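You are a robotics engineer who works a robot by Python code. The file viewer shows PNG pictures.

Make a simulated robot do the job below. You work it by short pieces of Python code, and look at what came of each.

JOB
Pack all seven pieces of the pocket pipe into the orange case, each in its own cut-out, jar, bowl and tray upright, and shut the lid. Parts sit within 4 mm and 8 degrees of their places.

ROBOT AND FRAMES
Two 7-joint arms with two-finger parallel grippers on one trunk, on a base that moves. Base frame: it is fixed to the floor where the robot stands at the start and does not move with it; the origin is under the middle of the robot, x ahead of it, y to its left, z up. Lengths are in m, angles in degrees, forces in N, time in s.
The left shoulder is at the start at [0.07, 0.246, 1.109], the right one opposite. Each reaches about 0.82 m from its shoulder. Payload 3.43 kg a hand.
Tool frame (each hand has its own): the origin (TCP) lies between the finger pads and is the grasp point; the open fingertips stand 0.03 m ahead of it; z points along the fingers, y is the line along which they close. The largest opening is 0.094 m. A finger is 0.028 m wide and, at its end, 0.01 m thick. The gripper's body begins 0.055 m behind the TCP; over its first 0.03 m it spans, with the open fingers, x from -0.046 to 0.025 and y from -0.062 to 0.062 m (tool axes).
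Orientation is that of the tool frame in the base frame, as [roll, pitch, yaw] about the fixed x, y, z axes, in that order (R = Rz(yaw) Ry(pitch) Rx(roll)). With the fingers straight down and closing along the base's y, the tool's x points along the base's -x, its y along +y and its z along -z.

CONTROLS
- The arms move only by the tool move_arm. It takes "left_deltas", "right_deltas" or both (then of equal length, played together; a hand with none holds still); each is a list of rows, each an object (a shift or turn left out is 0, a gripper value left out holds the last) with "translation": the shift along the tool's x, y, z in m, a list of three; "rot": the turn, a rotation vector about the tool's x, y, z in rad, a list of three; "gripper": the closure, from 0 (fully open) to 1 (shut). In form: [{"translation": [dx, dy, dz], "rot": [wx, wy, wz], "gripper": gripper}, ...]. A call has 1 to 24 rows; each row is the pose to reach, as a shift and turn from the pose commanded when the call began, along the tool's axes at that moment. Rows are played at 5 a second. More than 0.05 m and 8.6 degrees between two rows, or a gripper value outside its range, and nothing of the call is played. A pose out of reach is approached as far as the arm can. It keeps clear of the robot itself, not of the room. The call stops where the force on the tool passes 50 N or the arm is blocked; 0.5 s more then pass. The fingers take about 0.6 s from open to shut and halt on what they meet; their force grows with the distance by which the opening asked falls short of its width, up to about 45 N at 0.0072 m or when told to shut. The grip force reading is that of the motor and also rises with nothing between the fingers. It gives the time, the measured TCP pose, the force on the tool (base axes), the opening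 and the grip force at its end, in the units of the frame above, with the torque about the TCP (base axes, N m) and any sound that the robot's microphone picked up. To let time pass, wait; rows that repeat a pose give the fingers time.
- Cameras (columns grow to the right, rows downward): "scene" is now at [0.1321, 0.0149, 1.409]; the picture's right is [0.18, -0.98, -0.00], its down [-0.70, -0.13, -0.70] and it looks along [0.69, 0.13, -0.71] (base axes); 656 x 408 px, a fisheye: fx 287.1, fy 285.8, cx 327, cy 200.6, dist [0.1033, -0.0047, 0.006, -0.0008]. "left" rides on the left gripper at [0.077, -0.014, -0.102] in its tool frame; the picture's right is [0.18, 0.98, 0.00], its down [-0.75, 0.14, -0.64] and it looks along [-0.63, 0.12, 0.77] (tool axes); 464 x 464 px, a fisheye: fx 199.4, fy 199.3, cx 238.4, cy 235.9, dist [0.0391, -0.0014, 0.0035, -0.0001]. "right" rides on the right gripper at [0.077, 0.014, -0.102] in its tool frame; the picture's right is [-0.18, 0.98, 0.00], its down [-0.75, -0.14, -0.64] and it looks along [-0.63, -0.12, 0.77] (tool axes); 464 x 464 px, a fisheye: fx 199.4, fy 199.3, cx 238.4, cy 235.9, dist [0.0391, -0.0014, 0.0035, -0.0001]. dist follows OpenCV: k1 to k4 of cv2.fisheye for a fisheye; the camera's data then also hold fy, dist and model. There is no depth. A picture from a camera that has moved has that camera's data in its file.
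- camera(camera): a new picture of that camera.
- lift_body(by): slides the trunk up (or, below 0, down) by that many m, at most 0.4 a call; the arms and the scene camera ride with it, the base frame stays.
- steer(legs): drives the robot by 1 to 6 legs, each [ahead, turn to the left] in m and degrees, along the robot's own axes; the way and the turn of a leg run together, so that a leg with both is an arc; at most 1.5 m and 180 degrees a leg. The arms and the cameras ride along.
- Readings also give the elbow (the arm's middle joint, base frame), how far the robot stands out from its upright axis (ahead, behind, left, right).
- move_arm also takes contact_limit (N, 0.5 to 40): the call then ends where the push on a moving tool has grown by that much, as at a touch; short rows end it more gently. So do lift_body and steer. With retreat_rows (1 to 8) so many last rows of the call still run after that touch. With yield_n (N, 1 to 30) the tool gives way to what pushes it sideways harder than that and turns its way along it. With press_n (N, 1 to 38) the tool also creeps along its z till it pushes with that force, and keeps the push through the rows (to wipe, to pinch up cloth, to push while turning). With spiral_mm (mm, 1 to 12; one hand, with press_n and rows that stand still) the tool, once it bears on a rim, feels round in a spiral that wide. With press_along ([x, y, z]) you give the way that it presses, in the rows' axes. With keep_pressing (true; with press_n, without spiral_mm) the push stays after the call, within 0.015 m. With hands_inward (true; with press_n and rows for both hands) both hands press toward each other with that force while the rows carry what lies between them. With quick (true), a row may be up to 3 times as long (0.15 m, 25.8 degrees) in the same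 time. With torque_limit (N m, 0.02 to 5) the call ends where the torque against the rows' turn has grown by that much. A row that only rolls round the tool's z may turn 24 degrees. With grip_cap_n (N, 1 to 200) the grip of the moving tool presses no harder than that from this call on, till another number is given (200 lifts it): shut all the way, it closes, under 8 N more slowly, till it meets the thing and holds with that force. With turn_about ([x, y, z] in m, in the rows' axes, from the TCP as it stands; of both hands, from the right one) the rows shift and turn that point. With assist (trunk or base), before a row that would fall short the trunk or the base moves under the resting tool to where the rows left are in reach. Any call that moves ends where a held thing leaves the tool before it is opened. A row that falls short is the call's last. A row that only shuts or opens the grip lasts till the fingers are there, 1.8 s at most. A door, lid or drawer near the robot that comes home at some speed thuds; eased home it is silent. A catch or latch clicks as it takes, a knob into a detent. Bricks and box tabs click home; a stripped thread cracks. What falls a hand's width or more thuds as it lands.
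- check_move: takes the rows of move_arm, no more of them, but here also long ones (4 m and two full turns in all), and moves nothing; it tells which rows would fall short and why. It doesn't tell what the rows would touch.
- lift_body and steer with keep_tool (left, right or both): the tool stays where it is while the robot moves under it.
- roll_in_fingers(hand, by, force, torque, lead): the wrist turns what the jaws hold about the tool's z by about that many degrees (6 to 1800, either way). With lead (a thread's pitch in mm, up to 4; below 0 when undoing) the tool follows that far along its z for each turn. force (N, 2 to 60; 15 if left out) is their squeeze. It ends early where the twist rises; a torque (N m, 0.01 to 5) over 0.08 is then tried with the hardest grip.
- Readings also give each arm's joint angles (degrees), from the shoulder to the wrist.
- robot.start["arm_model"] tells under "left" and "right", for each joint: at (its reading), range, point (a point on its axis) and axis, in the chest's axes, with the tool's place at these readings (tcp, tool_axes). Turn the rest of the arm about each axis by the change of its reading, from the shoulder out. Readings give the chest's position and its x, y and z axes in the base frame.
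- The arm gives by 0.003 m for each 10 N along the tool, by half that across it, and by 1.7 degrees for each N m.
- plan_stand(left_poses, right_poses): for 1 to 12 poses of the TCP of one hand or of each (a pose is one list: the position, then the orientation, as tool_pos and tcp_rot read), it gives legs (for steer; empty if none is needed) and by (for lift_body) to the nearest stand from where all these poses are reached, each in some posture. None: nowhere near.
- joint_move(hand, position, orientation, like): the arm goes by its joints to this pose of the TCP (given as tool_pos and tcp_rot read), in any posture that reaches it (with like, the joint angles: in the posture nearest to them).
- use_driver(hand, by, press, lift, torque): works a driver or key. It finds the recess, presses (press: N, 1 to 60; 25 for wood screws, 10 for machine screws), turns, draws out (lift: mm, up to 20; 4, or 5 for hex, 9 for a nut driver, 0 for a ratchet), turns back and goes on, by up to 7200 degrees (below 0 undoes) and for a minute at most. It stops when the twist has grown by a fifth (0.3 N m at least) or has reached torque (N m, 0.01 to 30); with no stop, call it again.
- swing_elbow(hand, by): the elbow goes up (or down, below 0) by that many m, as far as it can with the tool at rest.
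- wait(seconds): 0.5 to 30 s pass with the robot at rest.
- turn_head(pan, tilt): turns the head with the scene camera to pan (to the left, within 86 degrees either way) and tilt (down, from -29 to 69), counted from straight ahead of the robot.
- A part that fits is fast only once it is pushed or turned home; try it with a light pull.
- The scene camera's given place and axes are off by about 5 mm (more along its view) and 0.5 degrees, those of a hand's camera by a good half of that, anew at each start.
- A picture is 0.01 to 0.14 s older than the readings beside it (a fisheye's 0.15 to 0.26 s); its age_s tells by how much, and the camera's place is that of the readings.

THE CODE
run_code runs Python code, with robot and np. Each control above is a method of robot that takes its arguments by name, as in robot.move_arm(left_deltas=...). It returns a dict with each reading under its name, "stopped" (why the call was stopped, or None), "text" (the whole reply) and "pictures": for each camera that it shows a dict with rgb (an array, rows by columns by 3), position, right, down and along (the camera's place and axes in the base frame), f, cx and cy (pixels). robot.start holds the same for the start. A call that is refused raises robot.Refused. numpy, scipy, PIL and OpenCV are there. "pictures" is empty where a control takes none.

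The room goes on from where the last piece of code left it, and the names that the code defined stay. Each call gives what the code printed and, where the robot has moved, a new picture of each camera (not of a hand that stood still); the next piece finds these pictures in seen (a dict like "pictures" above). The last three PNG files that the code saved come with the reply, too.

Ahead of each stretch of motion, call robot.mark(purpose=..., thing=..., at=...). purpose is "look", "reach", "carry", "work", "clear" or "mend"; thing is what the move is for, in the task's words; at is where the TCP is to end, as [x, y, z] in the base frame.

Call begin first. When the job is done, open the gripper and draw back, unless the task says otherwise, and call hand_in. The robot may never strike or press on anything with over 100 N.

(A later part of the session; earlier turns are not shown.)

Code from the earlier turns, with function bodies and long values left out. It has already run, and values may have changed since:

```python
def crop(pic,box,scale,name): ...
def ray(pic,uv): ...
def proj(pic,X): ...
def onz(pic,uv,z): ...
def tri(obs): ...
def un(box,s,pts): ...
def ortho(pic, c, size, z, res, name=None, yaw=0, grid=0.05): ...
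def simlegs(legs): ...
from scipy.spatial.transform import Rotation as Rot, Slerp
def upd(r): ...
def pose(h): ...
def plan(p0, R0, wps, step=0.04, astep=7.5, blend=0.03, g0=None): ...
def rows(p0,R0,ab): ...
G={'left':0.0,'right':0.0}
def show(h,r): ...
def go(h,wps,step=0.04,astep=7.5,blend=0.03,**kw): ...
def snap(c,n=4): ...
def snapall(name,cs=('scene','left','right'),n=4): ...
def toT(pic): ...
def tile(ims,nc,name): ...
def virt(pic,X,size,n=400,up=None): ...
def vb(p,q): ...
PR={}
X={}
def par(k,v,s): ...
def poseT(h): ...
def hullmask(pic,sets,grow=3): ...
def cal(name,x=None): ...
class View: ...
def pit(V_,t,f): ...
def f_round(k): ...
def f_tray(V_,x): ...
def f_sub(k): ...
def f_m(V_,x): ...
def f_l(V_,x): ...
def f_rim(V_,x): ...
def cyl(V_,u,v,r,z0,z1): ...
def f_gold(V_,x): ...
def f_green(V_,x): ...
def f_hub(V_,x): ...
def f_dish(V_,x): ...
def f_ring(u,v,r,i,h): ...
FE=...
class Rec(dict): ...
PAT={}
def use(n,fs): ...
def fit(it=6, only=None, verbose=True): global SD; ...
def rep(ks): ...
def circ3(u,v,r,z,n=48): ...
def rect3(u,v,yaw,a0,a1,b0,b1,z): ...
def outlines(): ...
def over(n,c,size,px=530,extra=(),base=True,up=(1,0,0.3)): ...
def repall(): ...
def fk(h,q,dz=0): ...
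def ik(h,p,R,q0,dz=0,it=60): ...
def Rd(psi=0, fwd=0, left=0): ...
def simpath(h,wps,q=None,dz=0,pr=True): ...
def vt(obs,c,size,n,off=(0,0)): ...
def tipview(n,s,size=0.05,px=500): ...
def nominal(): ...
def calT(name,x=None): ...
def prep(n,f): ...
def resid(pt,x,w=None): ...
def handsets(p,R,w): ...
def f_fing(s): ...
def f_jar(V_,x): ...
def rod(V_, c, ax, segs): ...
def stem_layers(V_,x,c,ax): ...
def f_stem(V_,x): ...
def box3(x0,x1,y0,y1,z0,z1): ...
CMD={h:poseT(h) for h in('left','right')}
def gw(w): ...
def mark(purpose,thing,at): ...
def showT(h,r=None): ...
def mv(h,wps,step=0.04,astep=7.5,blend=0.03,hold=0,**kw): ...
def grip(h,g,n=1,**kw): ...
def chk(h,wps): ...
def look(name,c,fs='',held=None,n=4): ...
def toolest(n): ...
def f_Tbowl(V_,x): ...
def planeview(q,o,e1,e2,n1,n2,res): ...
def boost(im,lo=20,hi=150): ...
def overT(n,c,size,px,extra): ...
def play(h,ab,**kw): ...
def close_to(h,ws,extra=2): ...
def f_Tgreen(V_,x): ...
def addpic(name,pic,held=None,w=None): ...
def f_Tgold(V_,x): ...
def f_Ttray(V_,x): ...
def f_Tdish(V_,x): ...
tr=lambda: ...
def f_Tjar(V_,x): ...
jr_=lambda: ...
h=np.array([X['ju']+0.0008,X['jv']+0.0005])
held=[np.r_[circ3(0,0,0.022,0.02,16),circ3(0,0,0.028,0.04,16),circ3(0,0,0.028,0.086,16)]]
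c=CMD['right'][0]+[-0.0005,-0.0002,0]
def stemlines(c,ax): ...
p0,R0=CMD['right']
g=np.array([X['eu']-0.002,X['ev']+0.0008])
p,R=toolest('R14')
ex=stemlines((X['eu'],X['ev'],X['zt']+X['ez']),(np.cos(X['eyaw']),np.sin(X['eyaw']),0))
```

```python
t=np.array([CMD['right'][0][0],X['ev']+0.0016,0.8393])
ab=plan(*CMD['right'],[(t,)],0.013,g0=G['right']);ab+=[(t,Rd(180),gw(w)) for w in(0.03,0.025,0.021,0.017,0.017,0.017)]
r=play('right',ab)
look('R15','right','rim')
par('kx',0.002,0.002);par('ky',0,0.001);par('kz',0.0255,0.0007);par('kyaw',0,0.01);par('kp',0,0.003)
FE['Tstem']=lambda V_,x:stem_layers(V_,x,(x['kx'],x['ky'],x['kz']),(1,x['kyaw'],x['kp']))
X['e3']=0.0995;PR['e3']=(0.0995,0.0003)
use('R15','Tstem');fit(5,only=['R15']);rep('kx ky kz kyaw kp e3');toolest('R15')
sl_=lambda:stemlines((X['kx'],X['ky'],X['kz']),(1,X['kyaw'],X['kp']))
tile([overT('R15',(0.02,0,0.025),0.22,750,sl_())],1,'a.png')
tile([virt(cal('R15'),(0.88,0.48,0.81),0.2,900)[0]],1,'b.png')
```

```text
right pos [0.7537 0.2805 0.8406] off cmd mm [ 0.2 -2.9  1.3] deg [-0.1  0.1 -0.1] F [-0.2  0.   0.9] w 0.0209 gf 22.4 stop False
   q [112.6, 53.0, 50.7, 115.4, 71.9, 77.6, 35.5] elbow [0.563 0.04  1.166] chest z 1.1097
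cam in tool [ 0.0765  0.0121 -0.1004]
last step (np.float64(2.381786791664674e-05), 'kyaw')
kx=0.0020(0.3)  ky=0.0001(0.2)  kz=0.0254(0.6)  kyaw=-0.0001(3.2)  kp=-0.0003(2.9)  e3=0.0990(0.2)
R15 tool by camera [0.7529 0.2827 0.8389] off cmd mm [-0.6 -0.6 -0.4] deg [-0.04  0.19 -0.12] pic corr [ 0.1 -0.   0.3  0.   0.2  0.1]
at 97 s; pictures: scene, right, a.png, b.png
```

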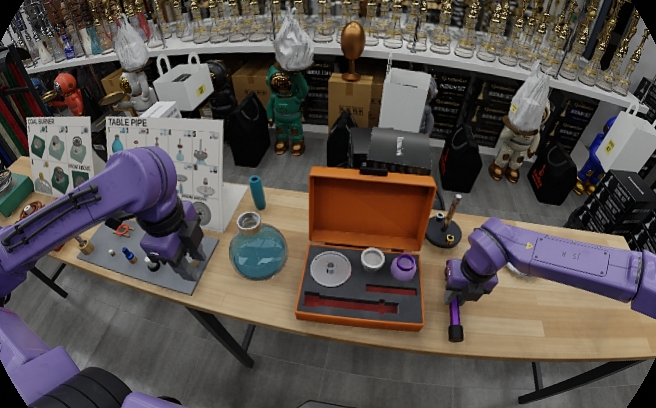

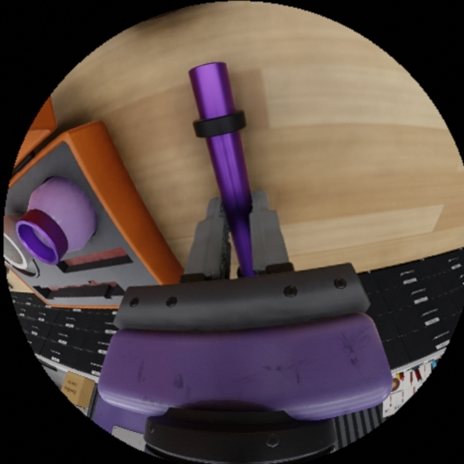

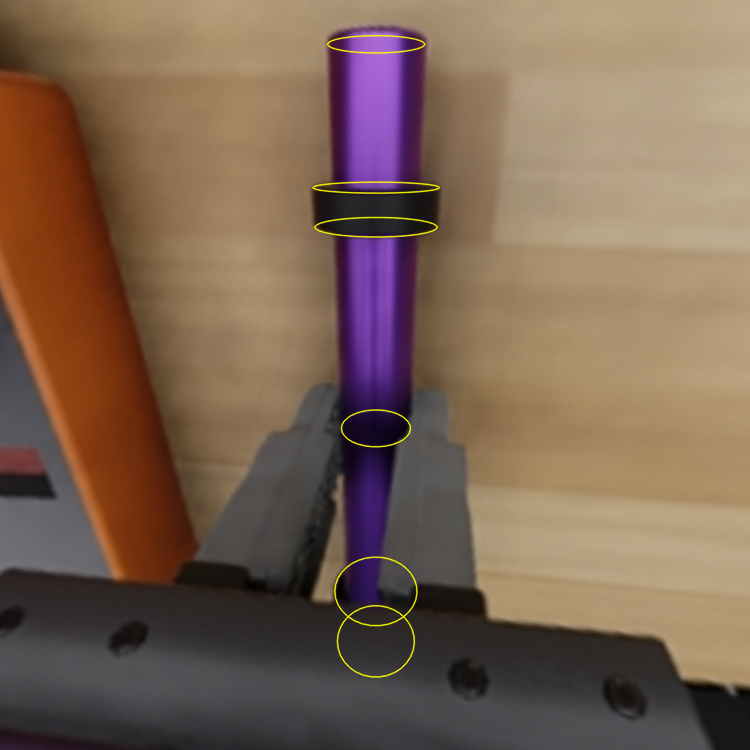

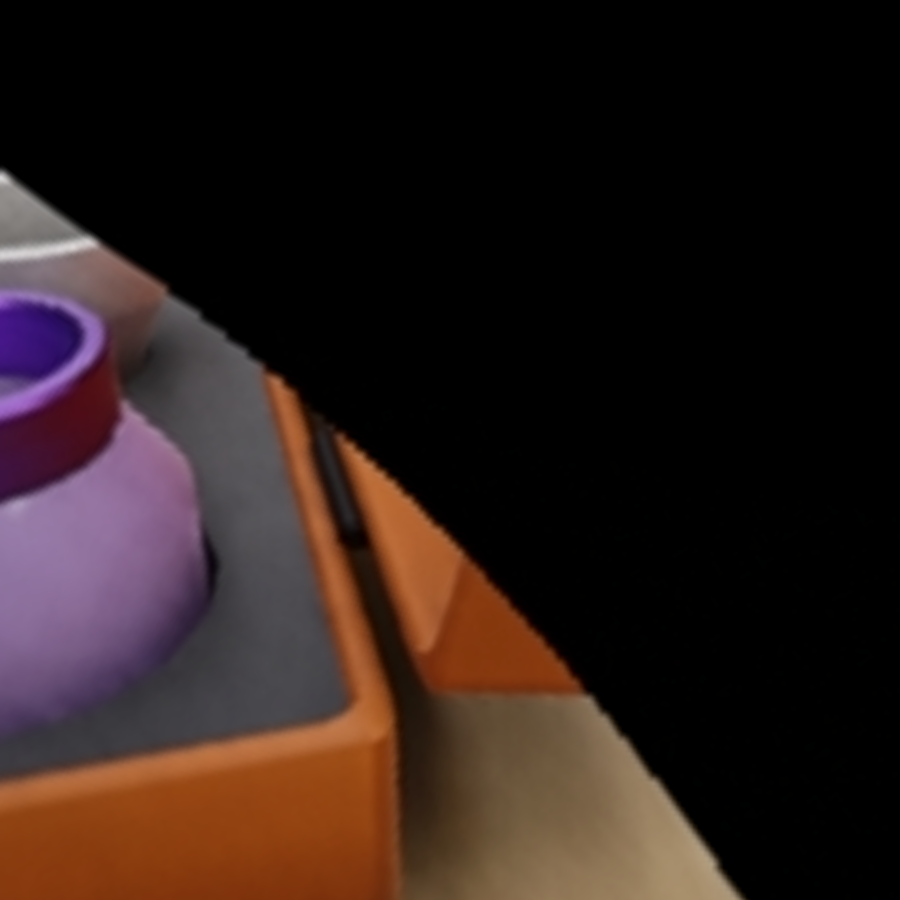

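```python
psi=90+np.degrees(X['yaw']);h=np.array([X['lu']-0.0001,X['lv']+0.002+0.0008])
mark('carry','stem',(*h,0.869))
r=mv('right',[((0.75,0.285,0.895),Rd(178)),((0.715,0.40,0.925),Rd(130)),((h[0],h[1]-0.005,0.91),Rd(psi+1)),((*h,0.90),Rd(psi),None,0.015),((*h,0.885),None,None,0.01)],step=0.033,blend=0.02,hold=1)
held=[np.concatenate(sl_()[:2]),np.concatenate(sl_()[2:4]),np.concatenate([sl_()[4],sl_()[5]-[0.08,0,0]])]
held=[a[::4] for a in held]
look('R16','right','m l rim Tstem bowl3',held=held);fit(5,only=['R16']);p,R=toolest('R16');rep('kx ky kz kyaw kp lu lv yaw')
def stemerr(p,R):
    ax=np.array([np.sin(X['yaw']),-np.cos(X['yaw']),0])
    for s in(-0.099,0,0.099):print(s,(R.apply(np.array([X['kx'],X['ky'],X['kz']])+s*np.array([1,X['kyaw'],X['kp']]))+p-(np.array([X['lu'],X['lv'],X['ztop']])+s*ax))*1000)
stemerr(p,R);look('S8','scene')
tile([over(n,(*h,0.85),0.26,750,extra=[R.apply(c)+p for c in sl_()]) for n in('R16','S8')],2,'a.png')
```

```text
right pos [0.6973 0.5136 0.8865] off cmd mm [-1.3 -2.9  1.5] deg [ 0.   -0.1  -0.22] F [-0.8 -0.7 -1. ] w 0.0209 gf 22.4 stop False
   q [105.0, 18.1, 71.0, 109.2, 74.3, 85.6, 150.0] elbow [0.654 0.196 1.173] chest z 1.1097
cam in tool [ 0.0768  0.0157 -0.1011]
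last step (np.float64(8.390059326736603e-05), 'R16_2')
R16 tool by camera [0.6976 0.5143 0.8849] off cmd mm [-1.  -2.2 -0.1] deg [ 0.13 -0.18 -0.03] pic corr [-1.8 -0.1  1.1  0.2 -0.1 -0.4]
kx=0.0020(0.2)  ky=0.0001(0.2)  kz=0.0254(0.6)  kyaw=0.0000(3.0)  kp=-0.0004(2.9)  lu=0.6986(0.2)  lv=0.5137(0.2)  yaw=0.0510(0.7)
-0.099 [-0.8448 -1.3013 21.4073]
0 [-0.8954 -1.3037 21.2456]
0.099 [-0.9461 -1.3062 21.084 ]
at 101 s; pictures: scene, right, a.png
```

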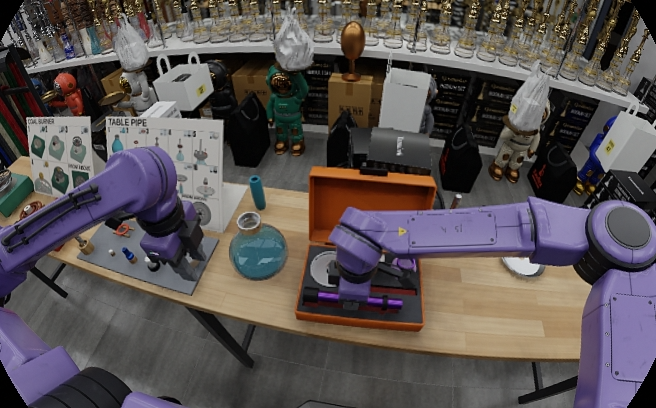

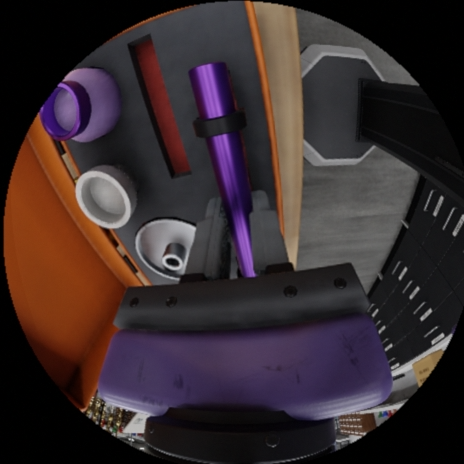

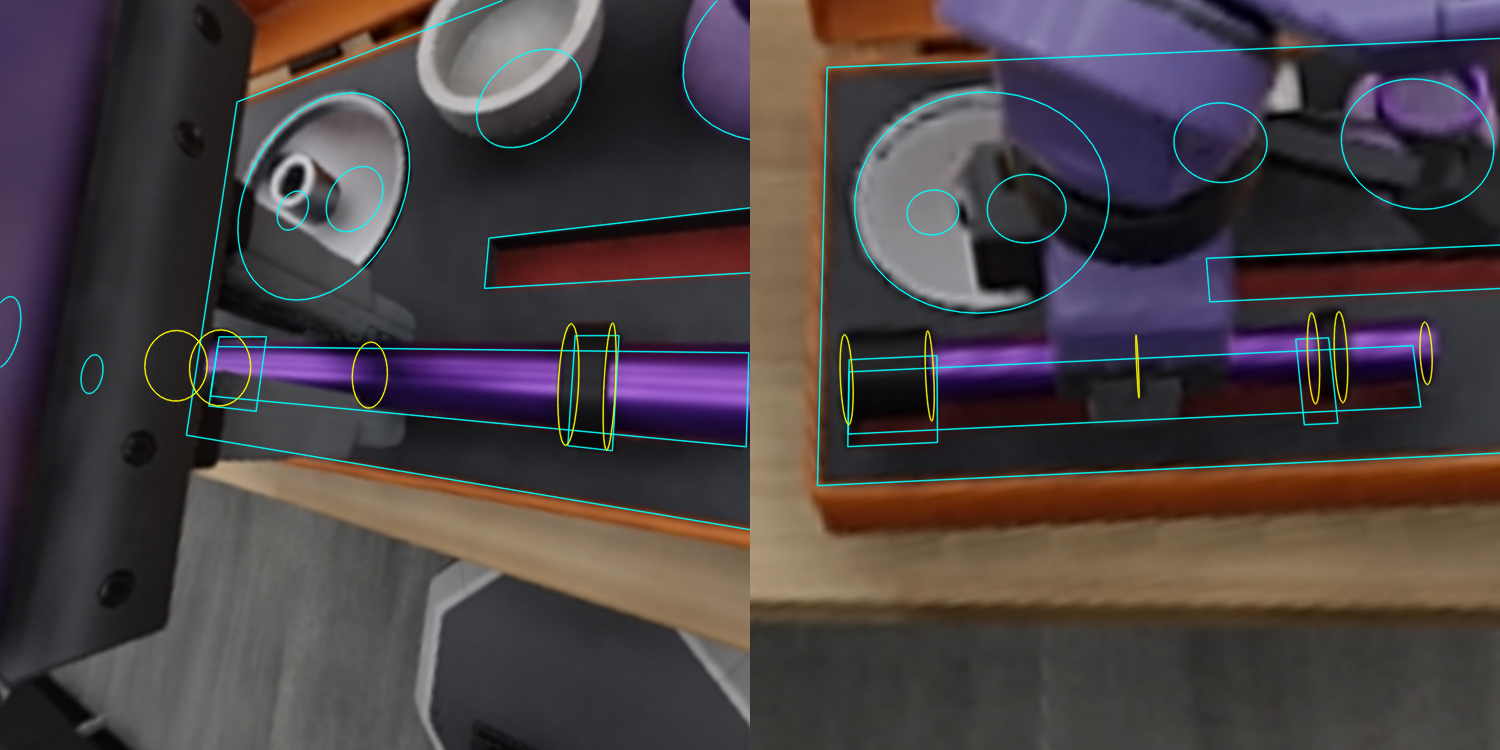

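```python
c=CMD['right'][0]+[0.0007,0.0014,0]
r=mv('right',[((c[0],c[1],0.8825),),((c[0],c[1],0.8692),)],step=0.003,blend=0.001,contact_limit=4)
look('R17','right','m rim Tstem bowl3',held=held);fit(4,only=['R17']);p,R=toolest('R17');stemerr(p,R);look('S9','scene')
tile([over('S9',(*h,0.84),0.26,750,base=False),overT('R17',(0.02,0,0.025),0.22,750,sl_())],2,'a.png')
```

```text
right pos [0.6986 0.5178 0.8697] off cmd mm [-0.7 -0.2  0.5] deg [ 0.   -0.1  -0.12] F [ 0.6 -0.3 -1.4] w 0.0209 gf 22.1 stop False
   q [103.2, 17.2, 69.9, 108.2, 73.0, 84.2, 150.9] elbow [0.655 0.202 1.164] chest z 1.1097
cam in tool [ 0.0781  0.0131 -0.1027]
last step (np.float64(7.908612803912292e-05), 'R17_2')
R17 tool by camera [0.699  0.5169 0.8699] off cmd mm [-0.3 -1.   0.7] deg [ 0.02 -0.08 -0.08] pic corr [ 0.8 -0.3  0.4  0.1  0.1 -0.1]
-0.099 [0.5958 1.2267 6.339 ]
0 [0.4448 1.2191 6.3508]
0.099 [0.2939 1.2115 6.3626]
at 103 s; pictures: scene, right, a.png
```

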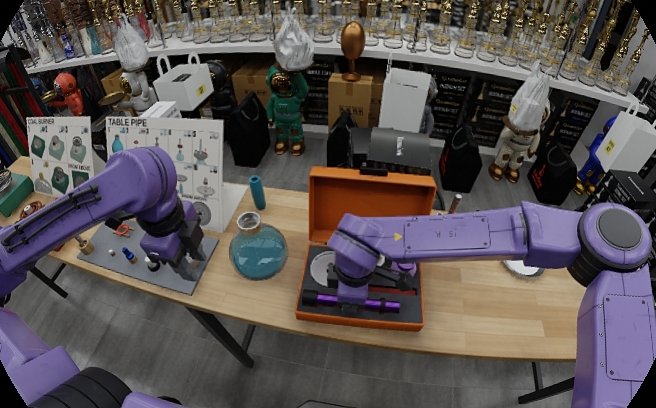

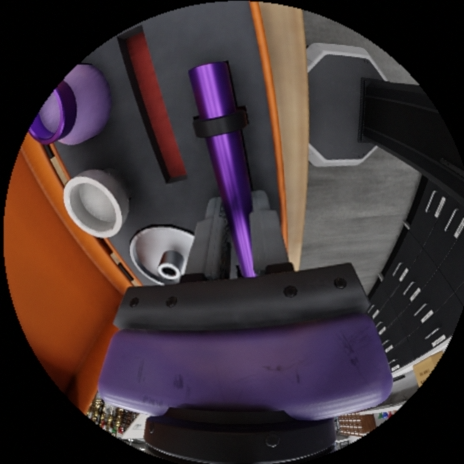

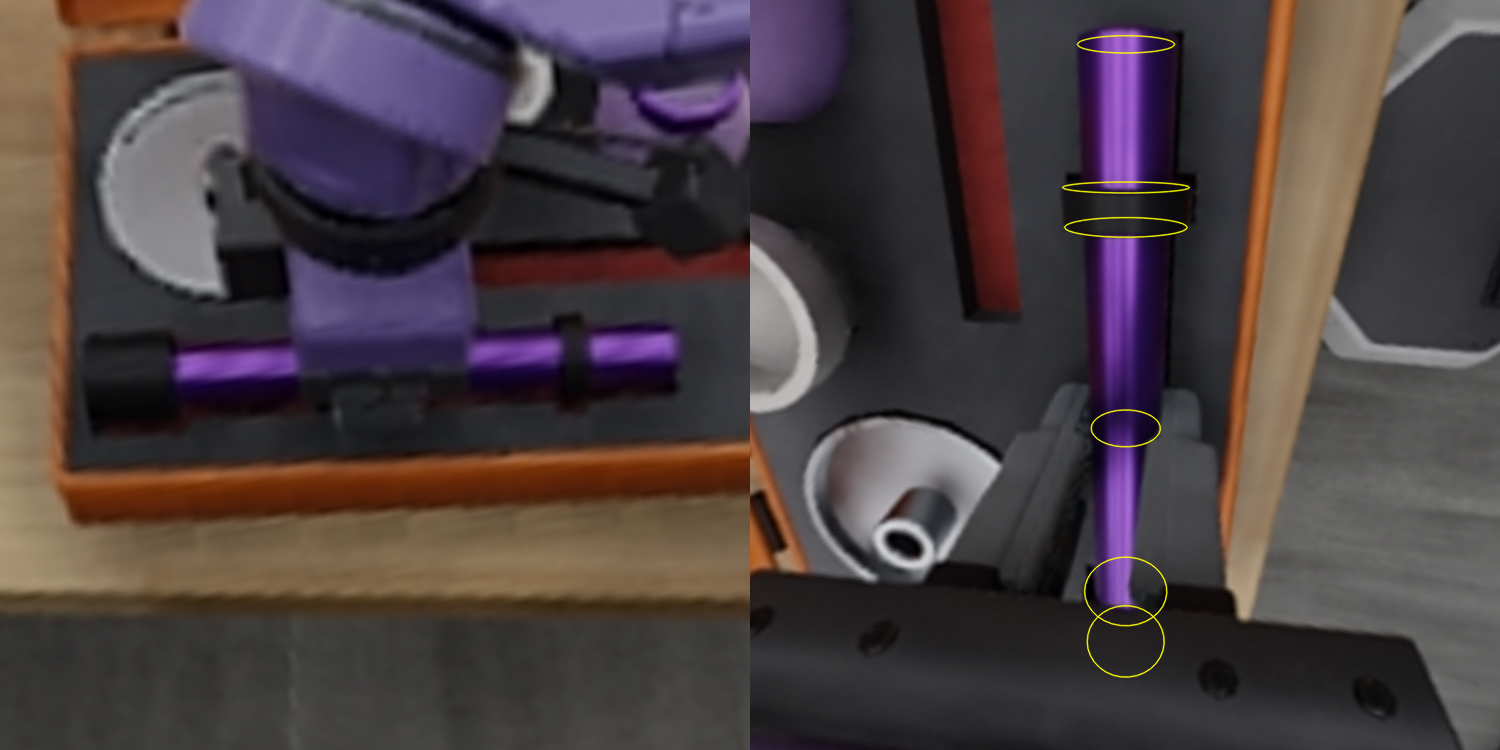

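```python
def vp(n,c,size,px,q,up=None):return (cal(n),virt(cal(n),c,size,px,up=up)[2](q))
hj=(0.801,0.4073,0.85)
Hh=tri([vp('R14',(0.90,0.45,0.82),0.25,900,(297,541)),vp('R15',(0.88,0.48,0.81),0.2,900,(356,538)),vp('R13',hj,0.13,750,(440,118),(1,0,0.3))])
BR=tri([vp('R14',(0.90,0.45,0.82),0.25,900,(362,660)),vp('R15',(0.88,0.48,0.81),0.2,900,(428,690)),vp('R13',hj,0.13,750,(640,78),(1,0,0.3)),vp('R12',(0.92,0.45,0.83),0.25,900,(518,791))])
BB=tri([vp('R14',(0.90,0.45,0.82),0.25,900,(570,628)),vp('R12',(0.92,0.45,0.83),0.25,900,(637,680))])
def toC(p):
    return Rot.from_euler('z',-X['yaw']).apply(np.array(p)-[X['cu'],X['cv'],0])
def frC(p):
    return Rot.from_euler('z',X['yaw']).apply(np.array(p,float))+[X['cu'],X['cv'],0]
for n,v in(('hinge',Hh),('BR',BR),('BB',BB)):print(n,toC(v[0]),v[1])
rep('cu cv ca cb zrim ztop zt')
LID=dict(ha=0.0925,hz=0.8425,A=0.0894,B=0.134,z0=0.8425,D=0.043,t0=0.014,t1=0.022,tl=0.014,tw=0.029,th=105)
def lidT(p,th):
    # closed-lid case coordinates -> table frame at opening th
    Hc=np.array([LID['ha'],0,LID['hz']]);return frC(Rot.from_euler('y',th,degrees=True).apply(np.array(p,float)-Hc)+Hc)
def lidlines(th):
    L=LID;return [lidT(b,th) for b in box3(-L['A'],L['A'],-L['B'],L['B'],L['z0'],L['z0']+L['D'])+box3(-L['A']-L['tl'],-L['A'],-L['tw'],L['tw'],L['z0']+L['t0'],L['z0']+L['t1'])]
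ex=lidlines(LID['th'])
tile([over(n,(0.9,0.5,0.93),0.36,530,extra=ex,base=False,up=(0,0,1)) for n in('Ss','S7','Sr','Ar','Mr')]+[over('R12',(0.9,0.37,0.95),0.26,530,extra=ex,base=False,up=(0,0,1))],3,'a.png')
tile([over(n,(0.915,0.507,1.02),0.1,530,extra=ex,base=False,up=(0,0,1)) for n in('Ss','S2h','Sr','R2h','Mr','L6')],3,'b.png')
```

```text
hinge [ 0.0918 -0.0951  0.8418] [0.0001, 0.0001, 0.0001]
BR [ 0.0942 -0.1325  0.8448] [0.0002, 0.0006, 0.0003, 0.0007]
BB [ 0.1358 -0.1349  0.8367] [0.0007, 0.0007]
cu=0.7536(0.2)  cv=0.4964(0.2)  ca=0.0857(0.1)  cb=0.1303(0.1)  zrim=0.8407(0.4)  ztop=0.8382(0.3)  zt=0.7993(0.3)
at 103 s; pictures: a.png, b.png
```

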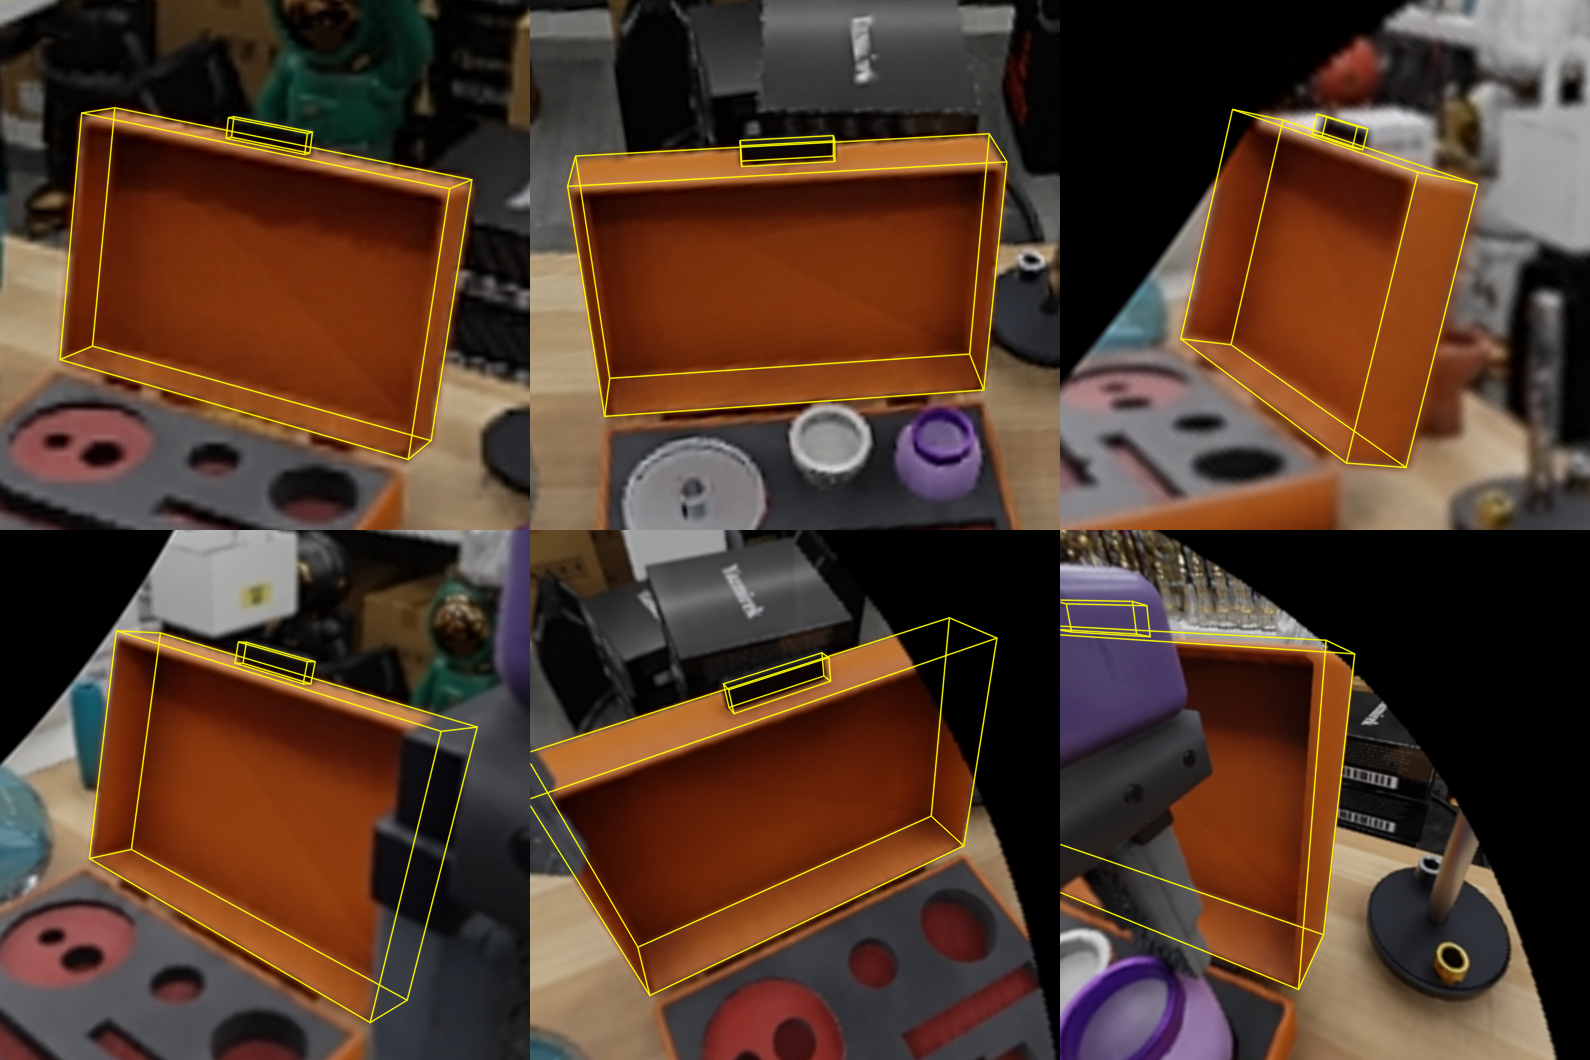

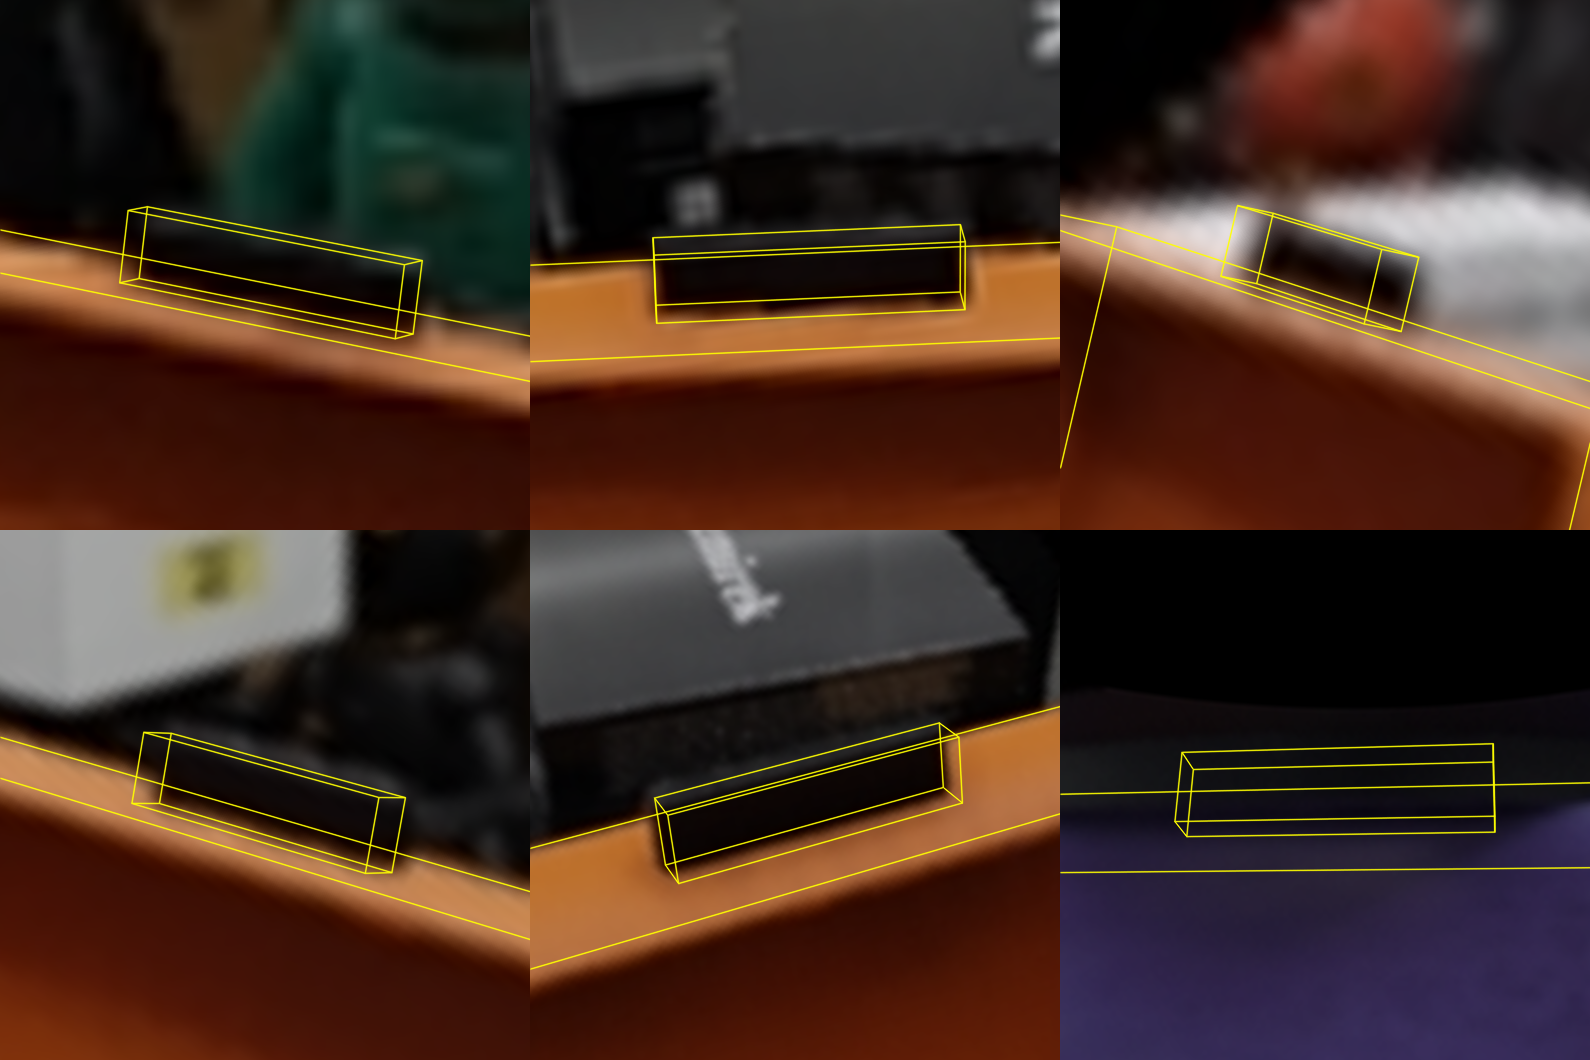

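```python
LID.update(ha=0.092,hz=0.8415,z0=0.8415,t0=0.017,t1=0.025,tl=0.013,tw=0.03)
def tabpose(th,beta=45,gap=0.002,b0=0.0,dn=0):
    b=np.radians(beta);z=np.array([np.cos(b),np.sin(b),0]);x=np.array([np.sin(b),-np.cos(b),0]);y=np.cross(z,x)
    corner=np.array([-LID['A']-gap,b0,LID['z0']+(LID['t0']+LID['t1'])/2+dn]);tcp=corner-0.03*z-0.014*x
    return lidT(tcp,th),Rot.from_euler('z',X['yaw'])*Rot.from_euler('y',th,degrees=True)*Rot.from_matrix(np.stack([x,y,z],1))
for beta in(40,48):
    W=[((0.70,0.51,0.93),Rd(93)),((0.80,0.47,1.08),tabpose(105,beta)[1]),tabpose(105,beta,0.04)]+[tabpose(t,beta) for t in(105,90,75,60,45,30,15,0)]
    print(beta);simpath('right',W);chk('right',W)
W=[((0.72,0.68,1.02),Rd(-87)),((0.88,0.53,0.95),Rd(-87,-10)),((0.885,0.53,0.833),Rd(-87,-12))]
simpath('left',W);chk('left',W)
print(onz(cal('Sr'),virt(cal('Sr'),(0.9,0.5,0.93),0.36,530)[2]([(383,428),(402,428)]),0.8))
```

```text
40
[0.7  0.51 0.93] [109.  20.  74. 109.  78.  90. 146.] err 0.000 elbow [0.65 0.19 1.2 ] wrist [0.7  0.51 1.12]
[0.8  0.47 1.08] [101.  37.  93.  89. 107.  92. 117.] err 0.000 elbow [0.62 0.11 1.16] wrist [0.84 0.35 1.22]
[0.932 0.497 1.081] [102.   4.  85.  27. 103. 115.  83.] err 0.000 elbow [0.66 0.27 1.17] wrist [0.98 0.38 1.22]
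[0.922 0.496 1.044] [ 98.  11.  87.  41. 105. 105.  91.] err 0.000 elbow [0.66 0.23 1.15] wrist [0.97 0.38 1.18]
[0.867 0.494 1.057] [ 99.  31.  92.  80. 102.  81. 110.] err 0.000 elbow [0.64 0.14 1.15] wrist [0.87 0.37 1.2 ]
[0.81  0.491 1.055] [100.  43.  92. 106.  92.  65. 125.] err 0.000 elbow [0.61 0.08 1.15] wrist [0.78 0.37 1.2 ]
[0.756 0.488 1.039] [102.  52.  88. 127.  73.  52. 142.] err 0.000 elbow [0.57 0.05 1.15] wrist [0.69 0.36 1.16]
[0.709 0.486 1.009] [ 97.  58.  84. 143.  38.  49. 162.] err 0.002 elbow [0.56 0.03 1.13] wrist [0.61 0.36 1.11]
[0.67  0.484 0.967] [ 44.  52. 113. 143.   3.  55. 144.] err 0.046 elbow [0.52 0.05 0.97] wrist [0.59 0.37 1.03]
[0.644 0.482 0.918] [-13.  40. 138. 143. -22.  31. 124.] err 0.047 elbow [0.34 0.09 0.88] wrist [0.53 0.36 0.93]
[0.631 0.482 0.862] [-34.  33. 146. 137. -74.   4. 166.] err 0.018 elbow [0.26 0.11 0.89] wrist [0.49 0.35 0.86]
right hand would fall short: row 9, 10, 11 (row 9: joint 4 at its end (1 is at the shoulder); short by 0.056 m and 15.0 degrees; another posture of the arm reaches the last pose; with assist the robot looks for a place from which the rows are in reach)
48
[0.7  0.51 0.93] [109.  20.  74. 109.  78.  90. 146.] err 0.000 elbow [0.65 0.19 1.2 ] wrist [0.7  0.51 1.12]
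[0.8  0.47 1.08] [ 96.  41.  97.  92. 111.  85. 118.] err 0.000 elbow [0.61 0.09 1.14] wrist [0.84 0.33 1.2 ]
[0.931 0.493 1.079] [ 98.  12.  91.  38. 108. 105.  90.] err 0.000 elbow [0.66 0.23 1.15] wrist [0.97 0.35 1.2 ]
[0.922 0.492 1.043] [ 95.  17.  92.  48. 109.  98.  94.] err 0.000 elbow [0.66 0.2  1.13] wrist [0.96 0.35 1.17]
[0.867 0.489 1.055] [ 94.  34.  96.  82. 106.  77. 109.] err 0.000 elbow [0.63 0.12 1.13] wrist [0.87 0.35 1.18]
[0.811 0.486 1.054] [ 94.  46.  96. 106.  98.  60. 120.] err 0.000 elbow [0.6  0.07 1.13] wrist [0.79 0.34 1.18]
[0.757 0.484 1.037] [ 94.  56.  93. 126.  81.  45. 134.] err 0.000 elbow [0.56 0.03 1.12] wrist [0.7  0.34 1.15]
[0.71  0.481 1.008] [ 89.  63.  88. 142.  46.  37. 154.] err 0.000 elbow [0.53 0.01 1.11] wrist [0.63 0.34 1.1 ]
[0.672 0.479 0.967] [ 55.  62. 102. 143.  11.  34. 154.] err 0.035 elbow [0.51 0.02 1.02] wrist [0.6  0.34 1.02]
[0.645 0.478 0.917] [  4.  57. 128. 143. -24.  23. 149.] err 0.036 elbow [0.41 0.03 0.93] wrist [0.55 0.33 0.93]
[0.633 0.477 0.862] [-27.  42. 146. 136.  -3.  -1. 107.] err 0.011 elbow [0.3  0.08 0.9 ] wrist [0.51 0.33 0.86]
right hand would fall short: row 9, 10, 11 (row 9: joint 4 at its end (1 is at the shoulder); short by 0.047 m and 13.0 degrees; another posture of the arm reaches the last pose; with assist the robot looks for a place from which the rows are in reach)
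[0.72 0.68 1.02] [ 131.   51.   64.  120.  -34. -101.    5.] err 0.000 elbow [0.53 0.96 1.23] wrist [0.72 0.68 1.21]
[0.88 0.53 0.95] [ 105.    4.   67.   54.  -23. -108.   -8.] err 0.000 elbow [0.66 0.75 1.17] wrist [0.91 0.53 1.14]
[0.885 0.53  0.833] [ 92.  -0.  64.  45. -31. -99. -17.] err 0.000 elbow [0.66 0.72 1.11] wrist [0.92 0.53 1.02]
every row is in reach
[[0.9897 0.4911 0.8   ]
 [1.0022 0.4854 0.8   ]]
at 103 s; pictures: scene
```

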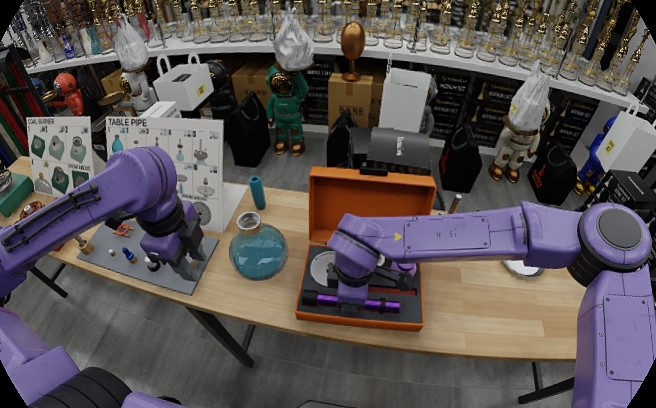

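```python
def fork(th,alpha=0,beta=0,w=0.0125,gap=0.002,dn=0,b0=0.0):
    # lower finger's pad touches the tab's lower outer edge (dn=0); its leading tip corner is 'gap' off the lid's front wall
    b=np.radians(beta);z=np.array([np.cos(b),np.sin(b),0]);x=np.array([np.sin(b),-np.cos(b),0])
    Ra=Rot.from_euler('y',alpha,degrees=True);z=Ra.apply(z);x=Ra.apply(x);y=np.cross(z,x)
    nP=LID['t0']-(LID['tl']-gap)*np.tan(np.radians(alpha))+dn
    Pm=np.array([-LID['A']-gap-0.014*abs(np.sin(b)),b0,LID['z0']+nP]);tcp=Pm-0.03*z-y*w/2
    return lidT(tcp,th),Rot.from_euler('z',X['yaw'])*Rot.from_euler('y',th,degrees=True)*Rot.from_matrix(np.stack([x,y,z],1)),gw(w)
def swing(th):
    beta=np.interp(th,[60,105],[0,38]);alpha=np.interp(th,[0,48,105],[48,0,0])
    ww=(LID['D']+0.004-LID['t0']+(LID['tl']-0.002)*np.tan(np.radians(alpha)))/np.cos(np.radians(alpha))
    w=np.interp(th,[48,55],[ww,0.0125]);dn=np.interp(th,[55,80],[0,-0.00225])
    return fork(th,alpha,beta,w,dn=dn,b0=0.008)
pre=fork(105,0,38,0.024,0.028,-0.008,0.008)
W=[((0.70,0.515,0.93),Rd(93)),((0.82,0.49,1.08),pre[1]),pre]+[swing(t) for t in(105,90,75,60,55,48,35,25,15,5,0)]
simpath('right',W);chk('right',W)
print([round((1-w[2])*0.0942,4) for w in W[2:]])
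```

```text
[0.7   0.515 0.93 ] [109.  19.  74. 109.  78.  90. 146.] err 0.000 elbow [0.65 0.19 1.2 ] wrist [0.7  0.52 1.12]
[0.82 0.49 1.08] [102.  31.  92.  81. 105.  94. 115.] err 0.000 elbow [0.64 0.14 1.16] wrist [0.86 0.38 1.22]
[0.929 0.495 1.069] [101.   5.  85.  30. 102. 114.  84.] err 0.000 elbow [0.66 0.26 1.16] wrist [0.97 0.38 1.21]
[0.922 0.495 1.044] [ 99.  10.  86.  39. 103. 107.  89.] err 0.000 elbow [0.66 0.24 1.15] wrist [0.97 0.38 1.19]
[0.867 0.497 1.058] [107.  23.  85.  75.  94.  91. 111.] err 0.000 elbow [0.64 0.17 1.19] wrist [0.87 0.42 1.23]
[0.81  0.501 1.055] [117.  27.  80.  99.  80.  85. 132.] err 0.000 elbow [0.62 0.15 1.23] wrist [0.76 0.46 1.23]
[0.758 0.505 1.038] [126.  22.  74. 115.  63.  88. 154.] err 0.000 elbow [0.61 0.18 1.27] wrist [0.66 0.5  1.2 ]
[0.742 0.504 1.03 ] [127.  22.  73. 121.  58.  88. 162.] err 0.000 elbow [0.6  0.18 1.27] wrist [0.63 0.5  1.19]
[0.726 0.503 1.021] [129.  21.  71. 128.  49.  89. 171.] err 0.000 elbow [0.6  0.18 1.28] wrist [0.6  0.5  1.16]
[0.696 0.501 0.992] [118.  21.  76. 133.  36. 101. 171.] err 0.000 elbow [0.63 0.18 1.24] wrist [0.57 0.49 1.13]
[0.678 0.501 0.965] [111.  20.  77. 136.  26. 108. 171.] err 0.000 elbow [0.64 0.19 1.2 ] wrist [0.55 0.49 1.11]
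[0.667 0.5   0.936] [104.  19.  75. 137.  17. 113. 171.] err 0.000 elbow [0.65 0.19 1.17] wrist [0.54 0.49 1.08]
[0.664 0.5   0.905] [ 98.  18.  72. 136.   9. 115. 171.] err 0.000 elbow [0.66 0.2  1.14] wrist [0.54 0.49 1.05]
[0.665 0.5   0.89 ] [ 96.  18.  71. 135.   6. 115. 171.] err 0.000 elbow [0.66 0.2  1.13] wrist [0.54 0.49 1.03]
every row is in reach
[0.024, np.float64(0.0125), np.float64(0.0125), np.float64(0.0125), np.float64(0.0125), np.float64(0.0125), np.float64(0.03), np.float64(0.0334), np.float64(0.0377), np.float64(0.0443), np.float64(0.055), np.float64(0.0631)]
at 103 s; pictures: scene
```

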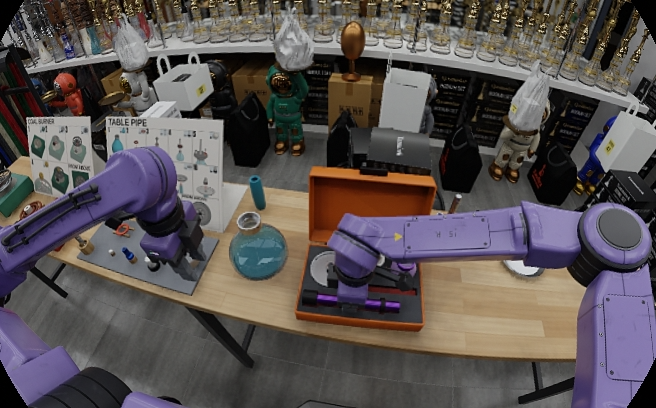

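```python
p0,R0=CMD['right'];p0=p0+[-0.0002,-0.0008,-0.0007];mark('clear','stem',(p0[0],p0[1],0.915))
r=play('right',[(p0,R0,gw(w)) for w in(0.017,0.023,0.028,0.028,0.028)]+plan(p0,R0,[((p0[0],p0[1],0.915),None,None,0.028)],g0=gw(0.028)))
look('R18','right','m rim bowl3')
mark('reach','lid',swing(105)[0])
r=mv('right',[((0.74,0.505,1.02),Rd(93,-5,15)),((0.83,0.493,1.085),pre[1],pre[2]),(pre[0],None,None,0.025)],hold=1)
look('R19','right','m rim');look('S10','scene')
par('k2u',0.6986,0.003);par('k2v',0.5137,0.003);par('k2z',0.835,0.005);par('k2y',0.051,0.02);par('k2p',0,0.03)
FE['stem2']=lambda V_,x:stem_layers(V_,x,(x['k2u'],x['k2v'],x['k2z']),(x['k2y'],-1,x['k2p']));use('R18','stem2');use('S10','stem2')
fit(6,only=['R18','R19','S10']);rep('k2u k2v k2z k2y k2p lu lv lz');toolest('R19')
ex=lidlines(105)
tile([over('R19',(0.915,0.507,1.02),0.12,750,extra=ex,base=False,up=(0,0,1)),over('R19',(0.915,0.507,1.02),0.12,750,base=False,up=(0,0,1))],2,'a.png')
tile([over('S10',(0.76,0.5,0.83),0.3,750,base=False),over('R19',(0.97,0.48,0.83),0.3,750,base=False)],2,'b.png')
```

```text
right pos [0.6982 0.5141 0.9165] off cmd mm [-0.9 -3.   1.5] deg [ 0.11 -0.19 -0.22] F [-1.1 -0.2  0. ] w 0.0283 gf 0.1 stop False
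   q [107.8, 18.9, 73.3, 109.6, 76.5, 88.7, 148.1] elbow [0.65  0.193 1.189] chest z 1.1097
cam in tool [ 0.0764  0.0148 -0.102 ]
right pos [0.928  0.4928 1.0702] off cmd mm [-0.7 -2.1  0.7] deg [-0.19  0.04  0.12] F [ 0.6 -0.1  0.1] w 0.0253 gf 0.2 stop False
   q [101.6, 5.9, 84.7, 31.8, 102.4, 113.5, 84.9] elbow [0.664 0.258 1.164] chest z 1.1097
cam in tool [ 0.0767  0.0151 -0.1   ]
last step (np.float64(0.00028064962654030705), 'k2y')
k2u=0.6967(0.5)  k2v=0.5132(0.6)  k2z=0.8389(2.2)  k2y=0.0515(6.3)  k2p=-0.0006(19.6)  lu=0.6987(0.2)  lv=0.5138(0.2)  lz=0.8197(0.3)
R19 tool by camera [0.9247 0.4934 1.0699] off cmd mm [-4.  -1.4  0.4] deg [-0.2   0.03  0.18] pic corr [ 2.  -0.1 -0.9  0.5  0.6  1. ]
at 108 s; pictures: scene, right, a.png, b.png
```

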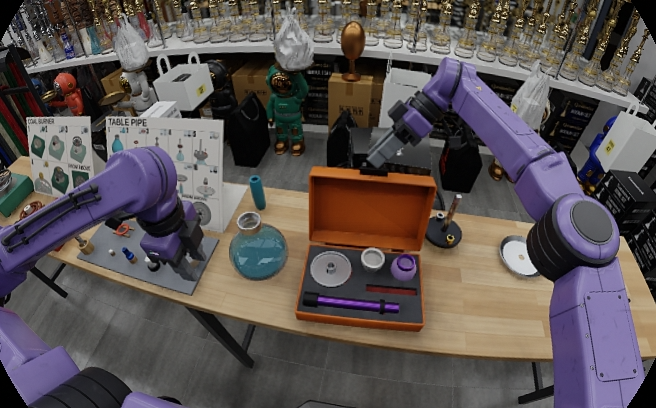

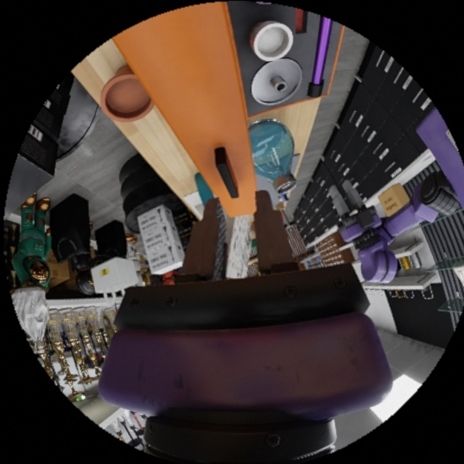

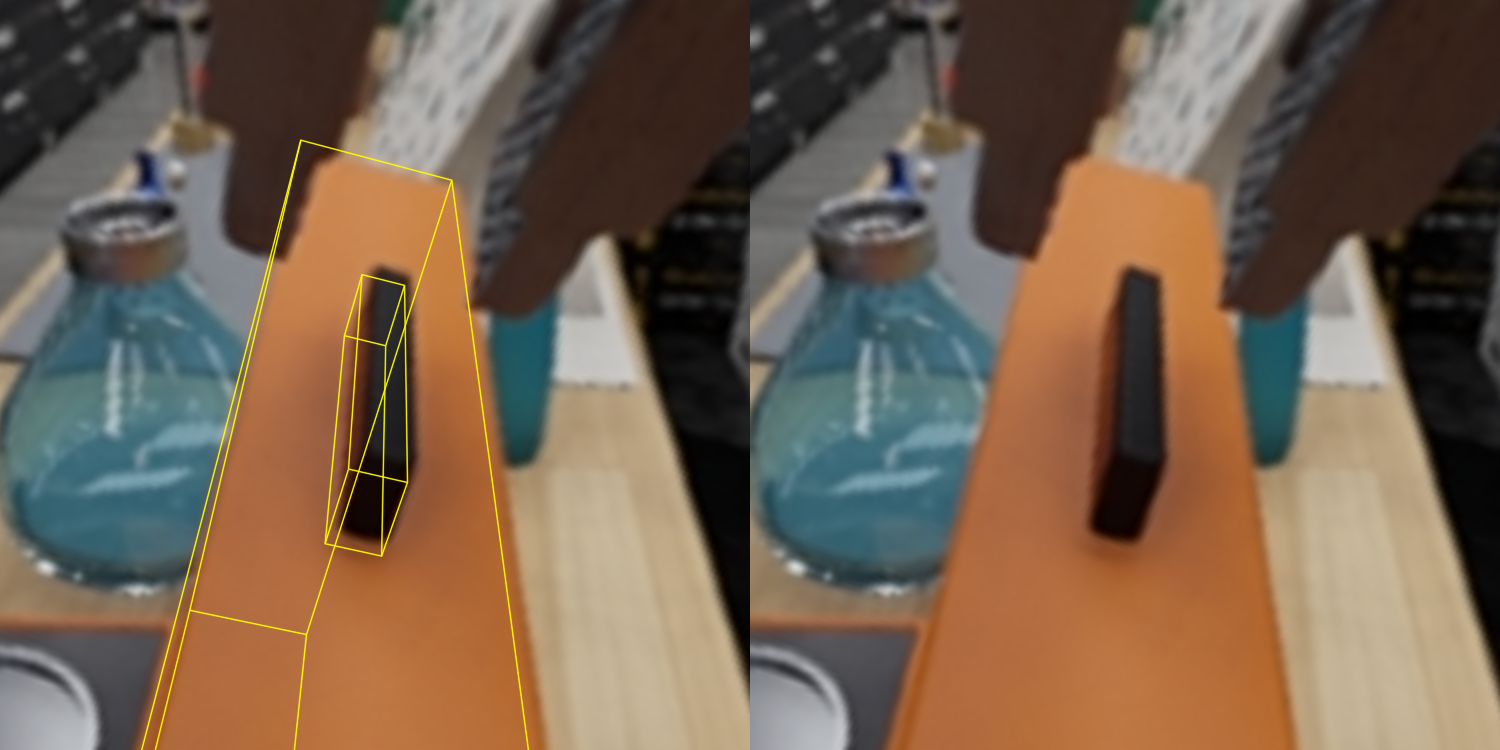

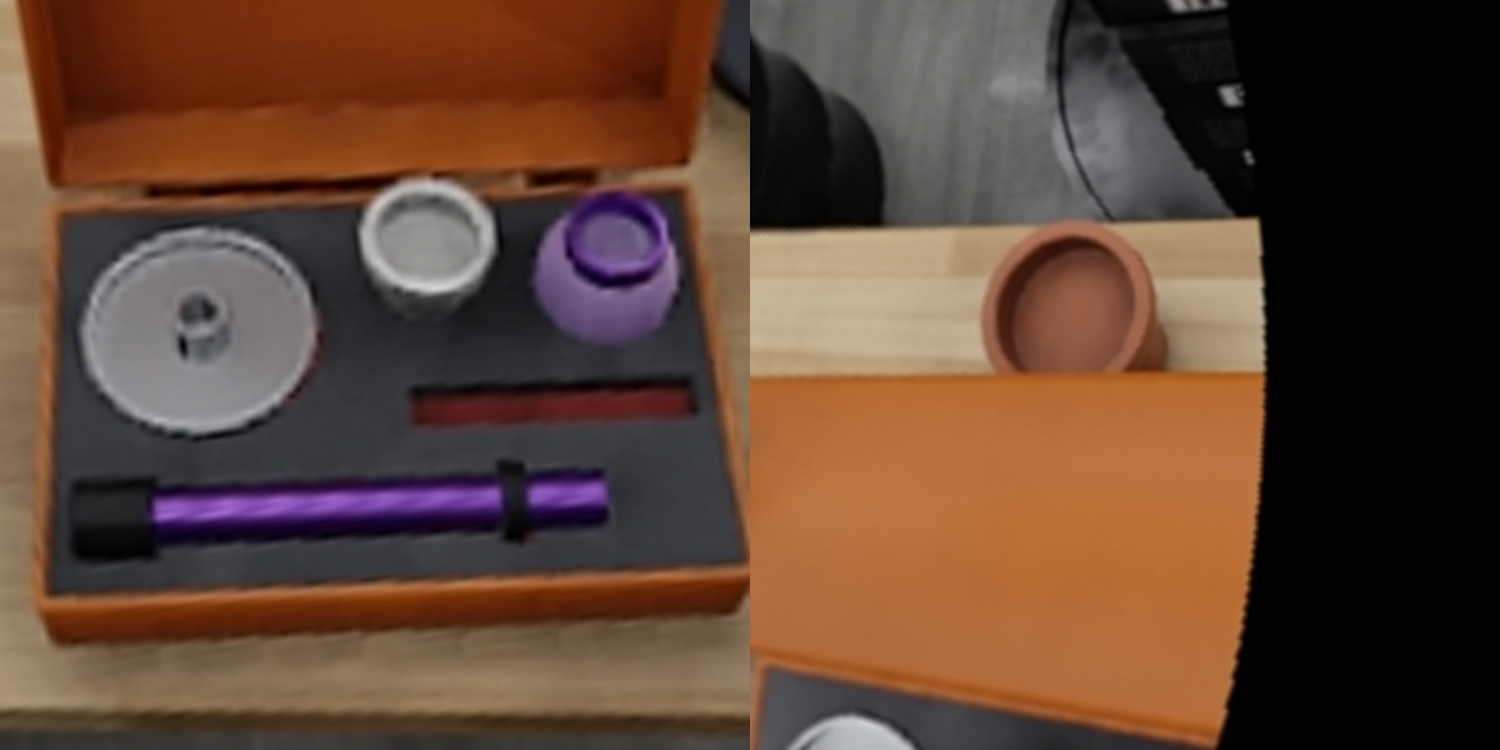

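```python
for k in[('R19','m'),('R19','rim')]:del PAT[k]
use('R19','bowl3 stem2')
for k in[('R18','stem2'),('S10','stem2')]:PAT[k]=None
fit(10,only=['R18','R19','S10']);rep('k2u k2v k2z k2y k2p lu lv lz');toolest('R19');print([(k,PAT[k] and PAT[k]['m'].sum()) for k in PAT if k[1]=='stem2'])
ex=stemlines((X['lu'],X['lv'],0.835),(X['yaw'],-1,0))
tile([over(n,(0.70,0.49,0.835),0.26,530,extra=ex) for n in('R18','R19','S10')]+[over(n,(0.70,0.49,0.835),0.26,530,base=False) for n in('R18','R19','R17')],3,'b.png')
ex=lidlines(105)
tile([over('R19',(0.915,0.507,1.02),0.12,750,extra=ex,base=False,up=(0,0,1)),over('S10',(0.915,0.507,1.02),0.12,750,extra=ex,base=False,up=(0,0,1))],2,'a.png')
for z in(0.86,0.87,0.88):print(onz(cal('R19'),[(127,98),(102,98)],z))
```

```text
last step (np.float64(0.0003346933247443011), 'k2p')
k2u=0.6969(0.4)  k2v=0.5133(0.6)  k2z=0.8377(0.9)  k2y=0.0500(5.0)  k2p=0.0042(11.2)  lu=0.6987(0.2)  lv=0.5137(0.2)  lz=0.8197(0.3)
R19 tool by camera [0.9242 0.4935 1.0694] off cmd mm [-4.5 -1.4 -0.1] deg [-0.2   0.02  0.19] pic corr [ 2.3 -0.7 -0.7  0.5  0.7  0.7]
[(('R18', 'stem2'), np.int64(2071)), (('S10', 'stem2'), np.int64(1385)), (('R19', 'stem2'), np.int64(953))]
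[[0.9882 0.4933 0.86  ]
 [1.0131 0.4754 0.86  ]]
[[0.9856 0.4881 0.87  ]
 [1.0095 0.4709 0.87  ]]
[[0.9829 0.4828 0.88  ]
 [1.0058 0.4664 0.88  ]]
at 108 s; pictures: b.png, a.png
```

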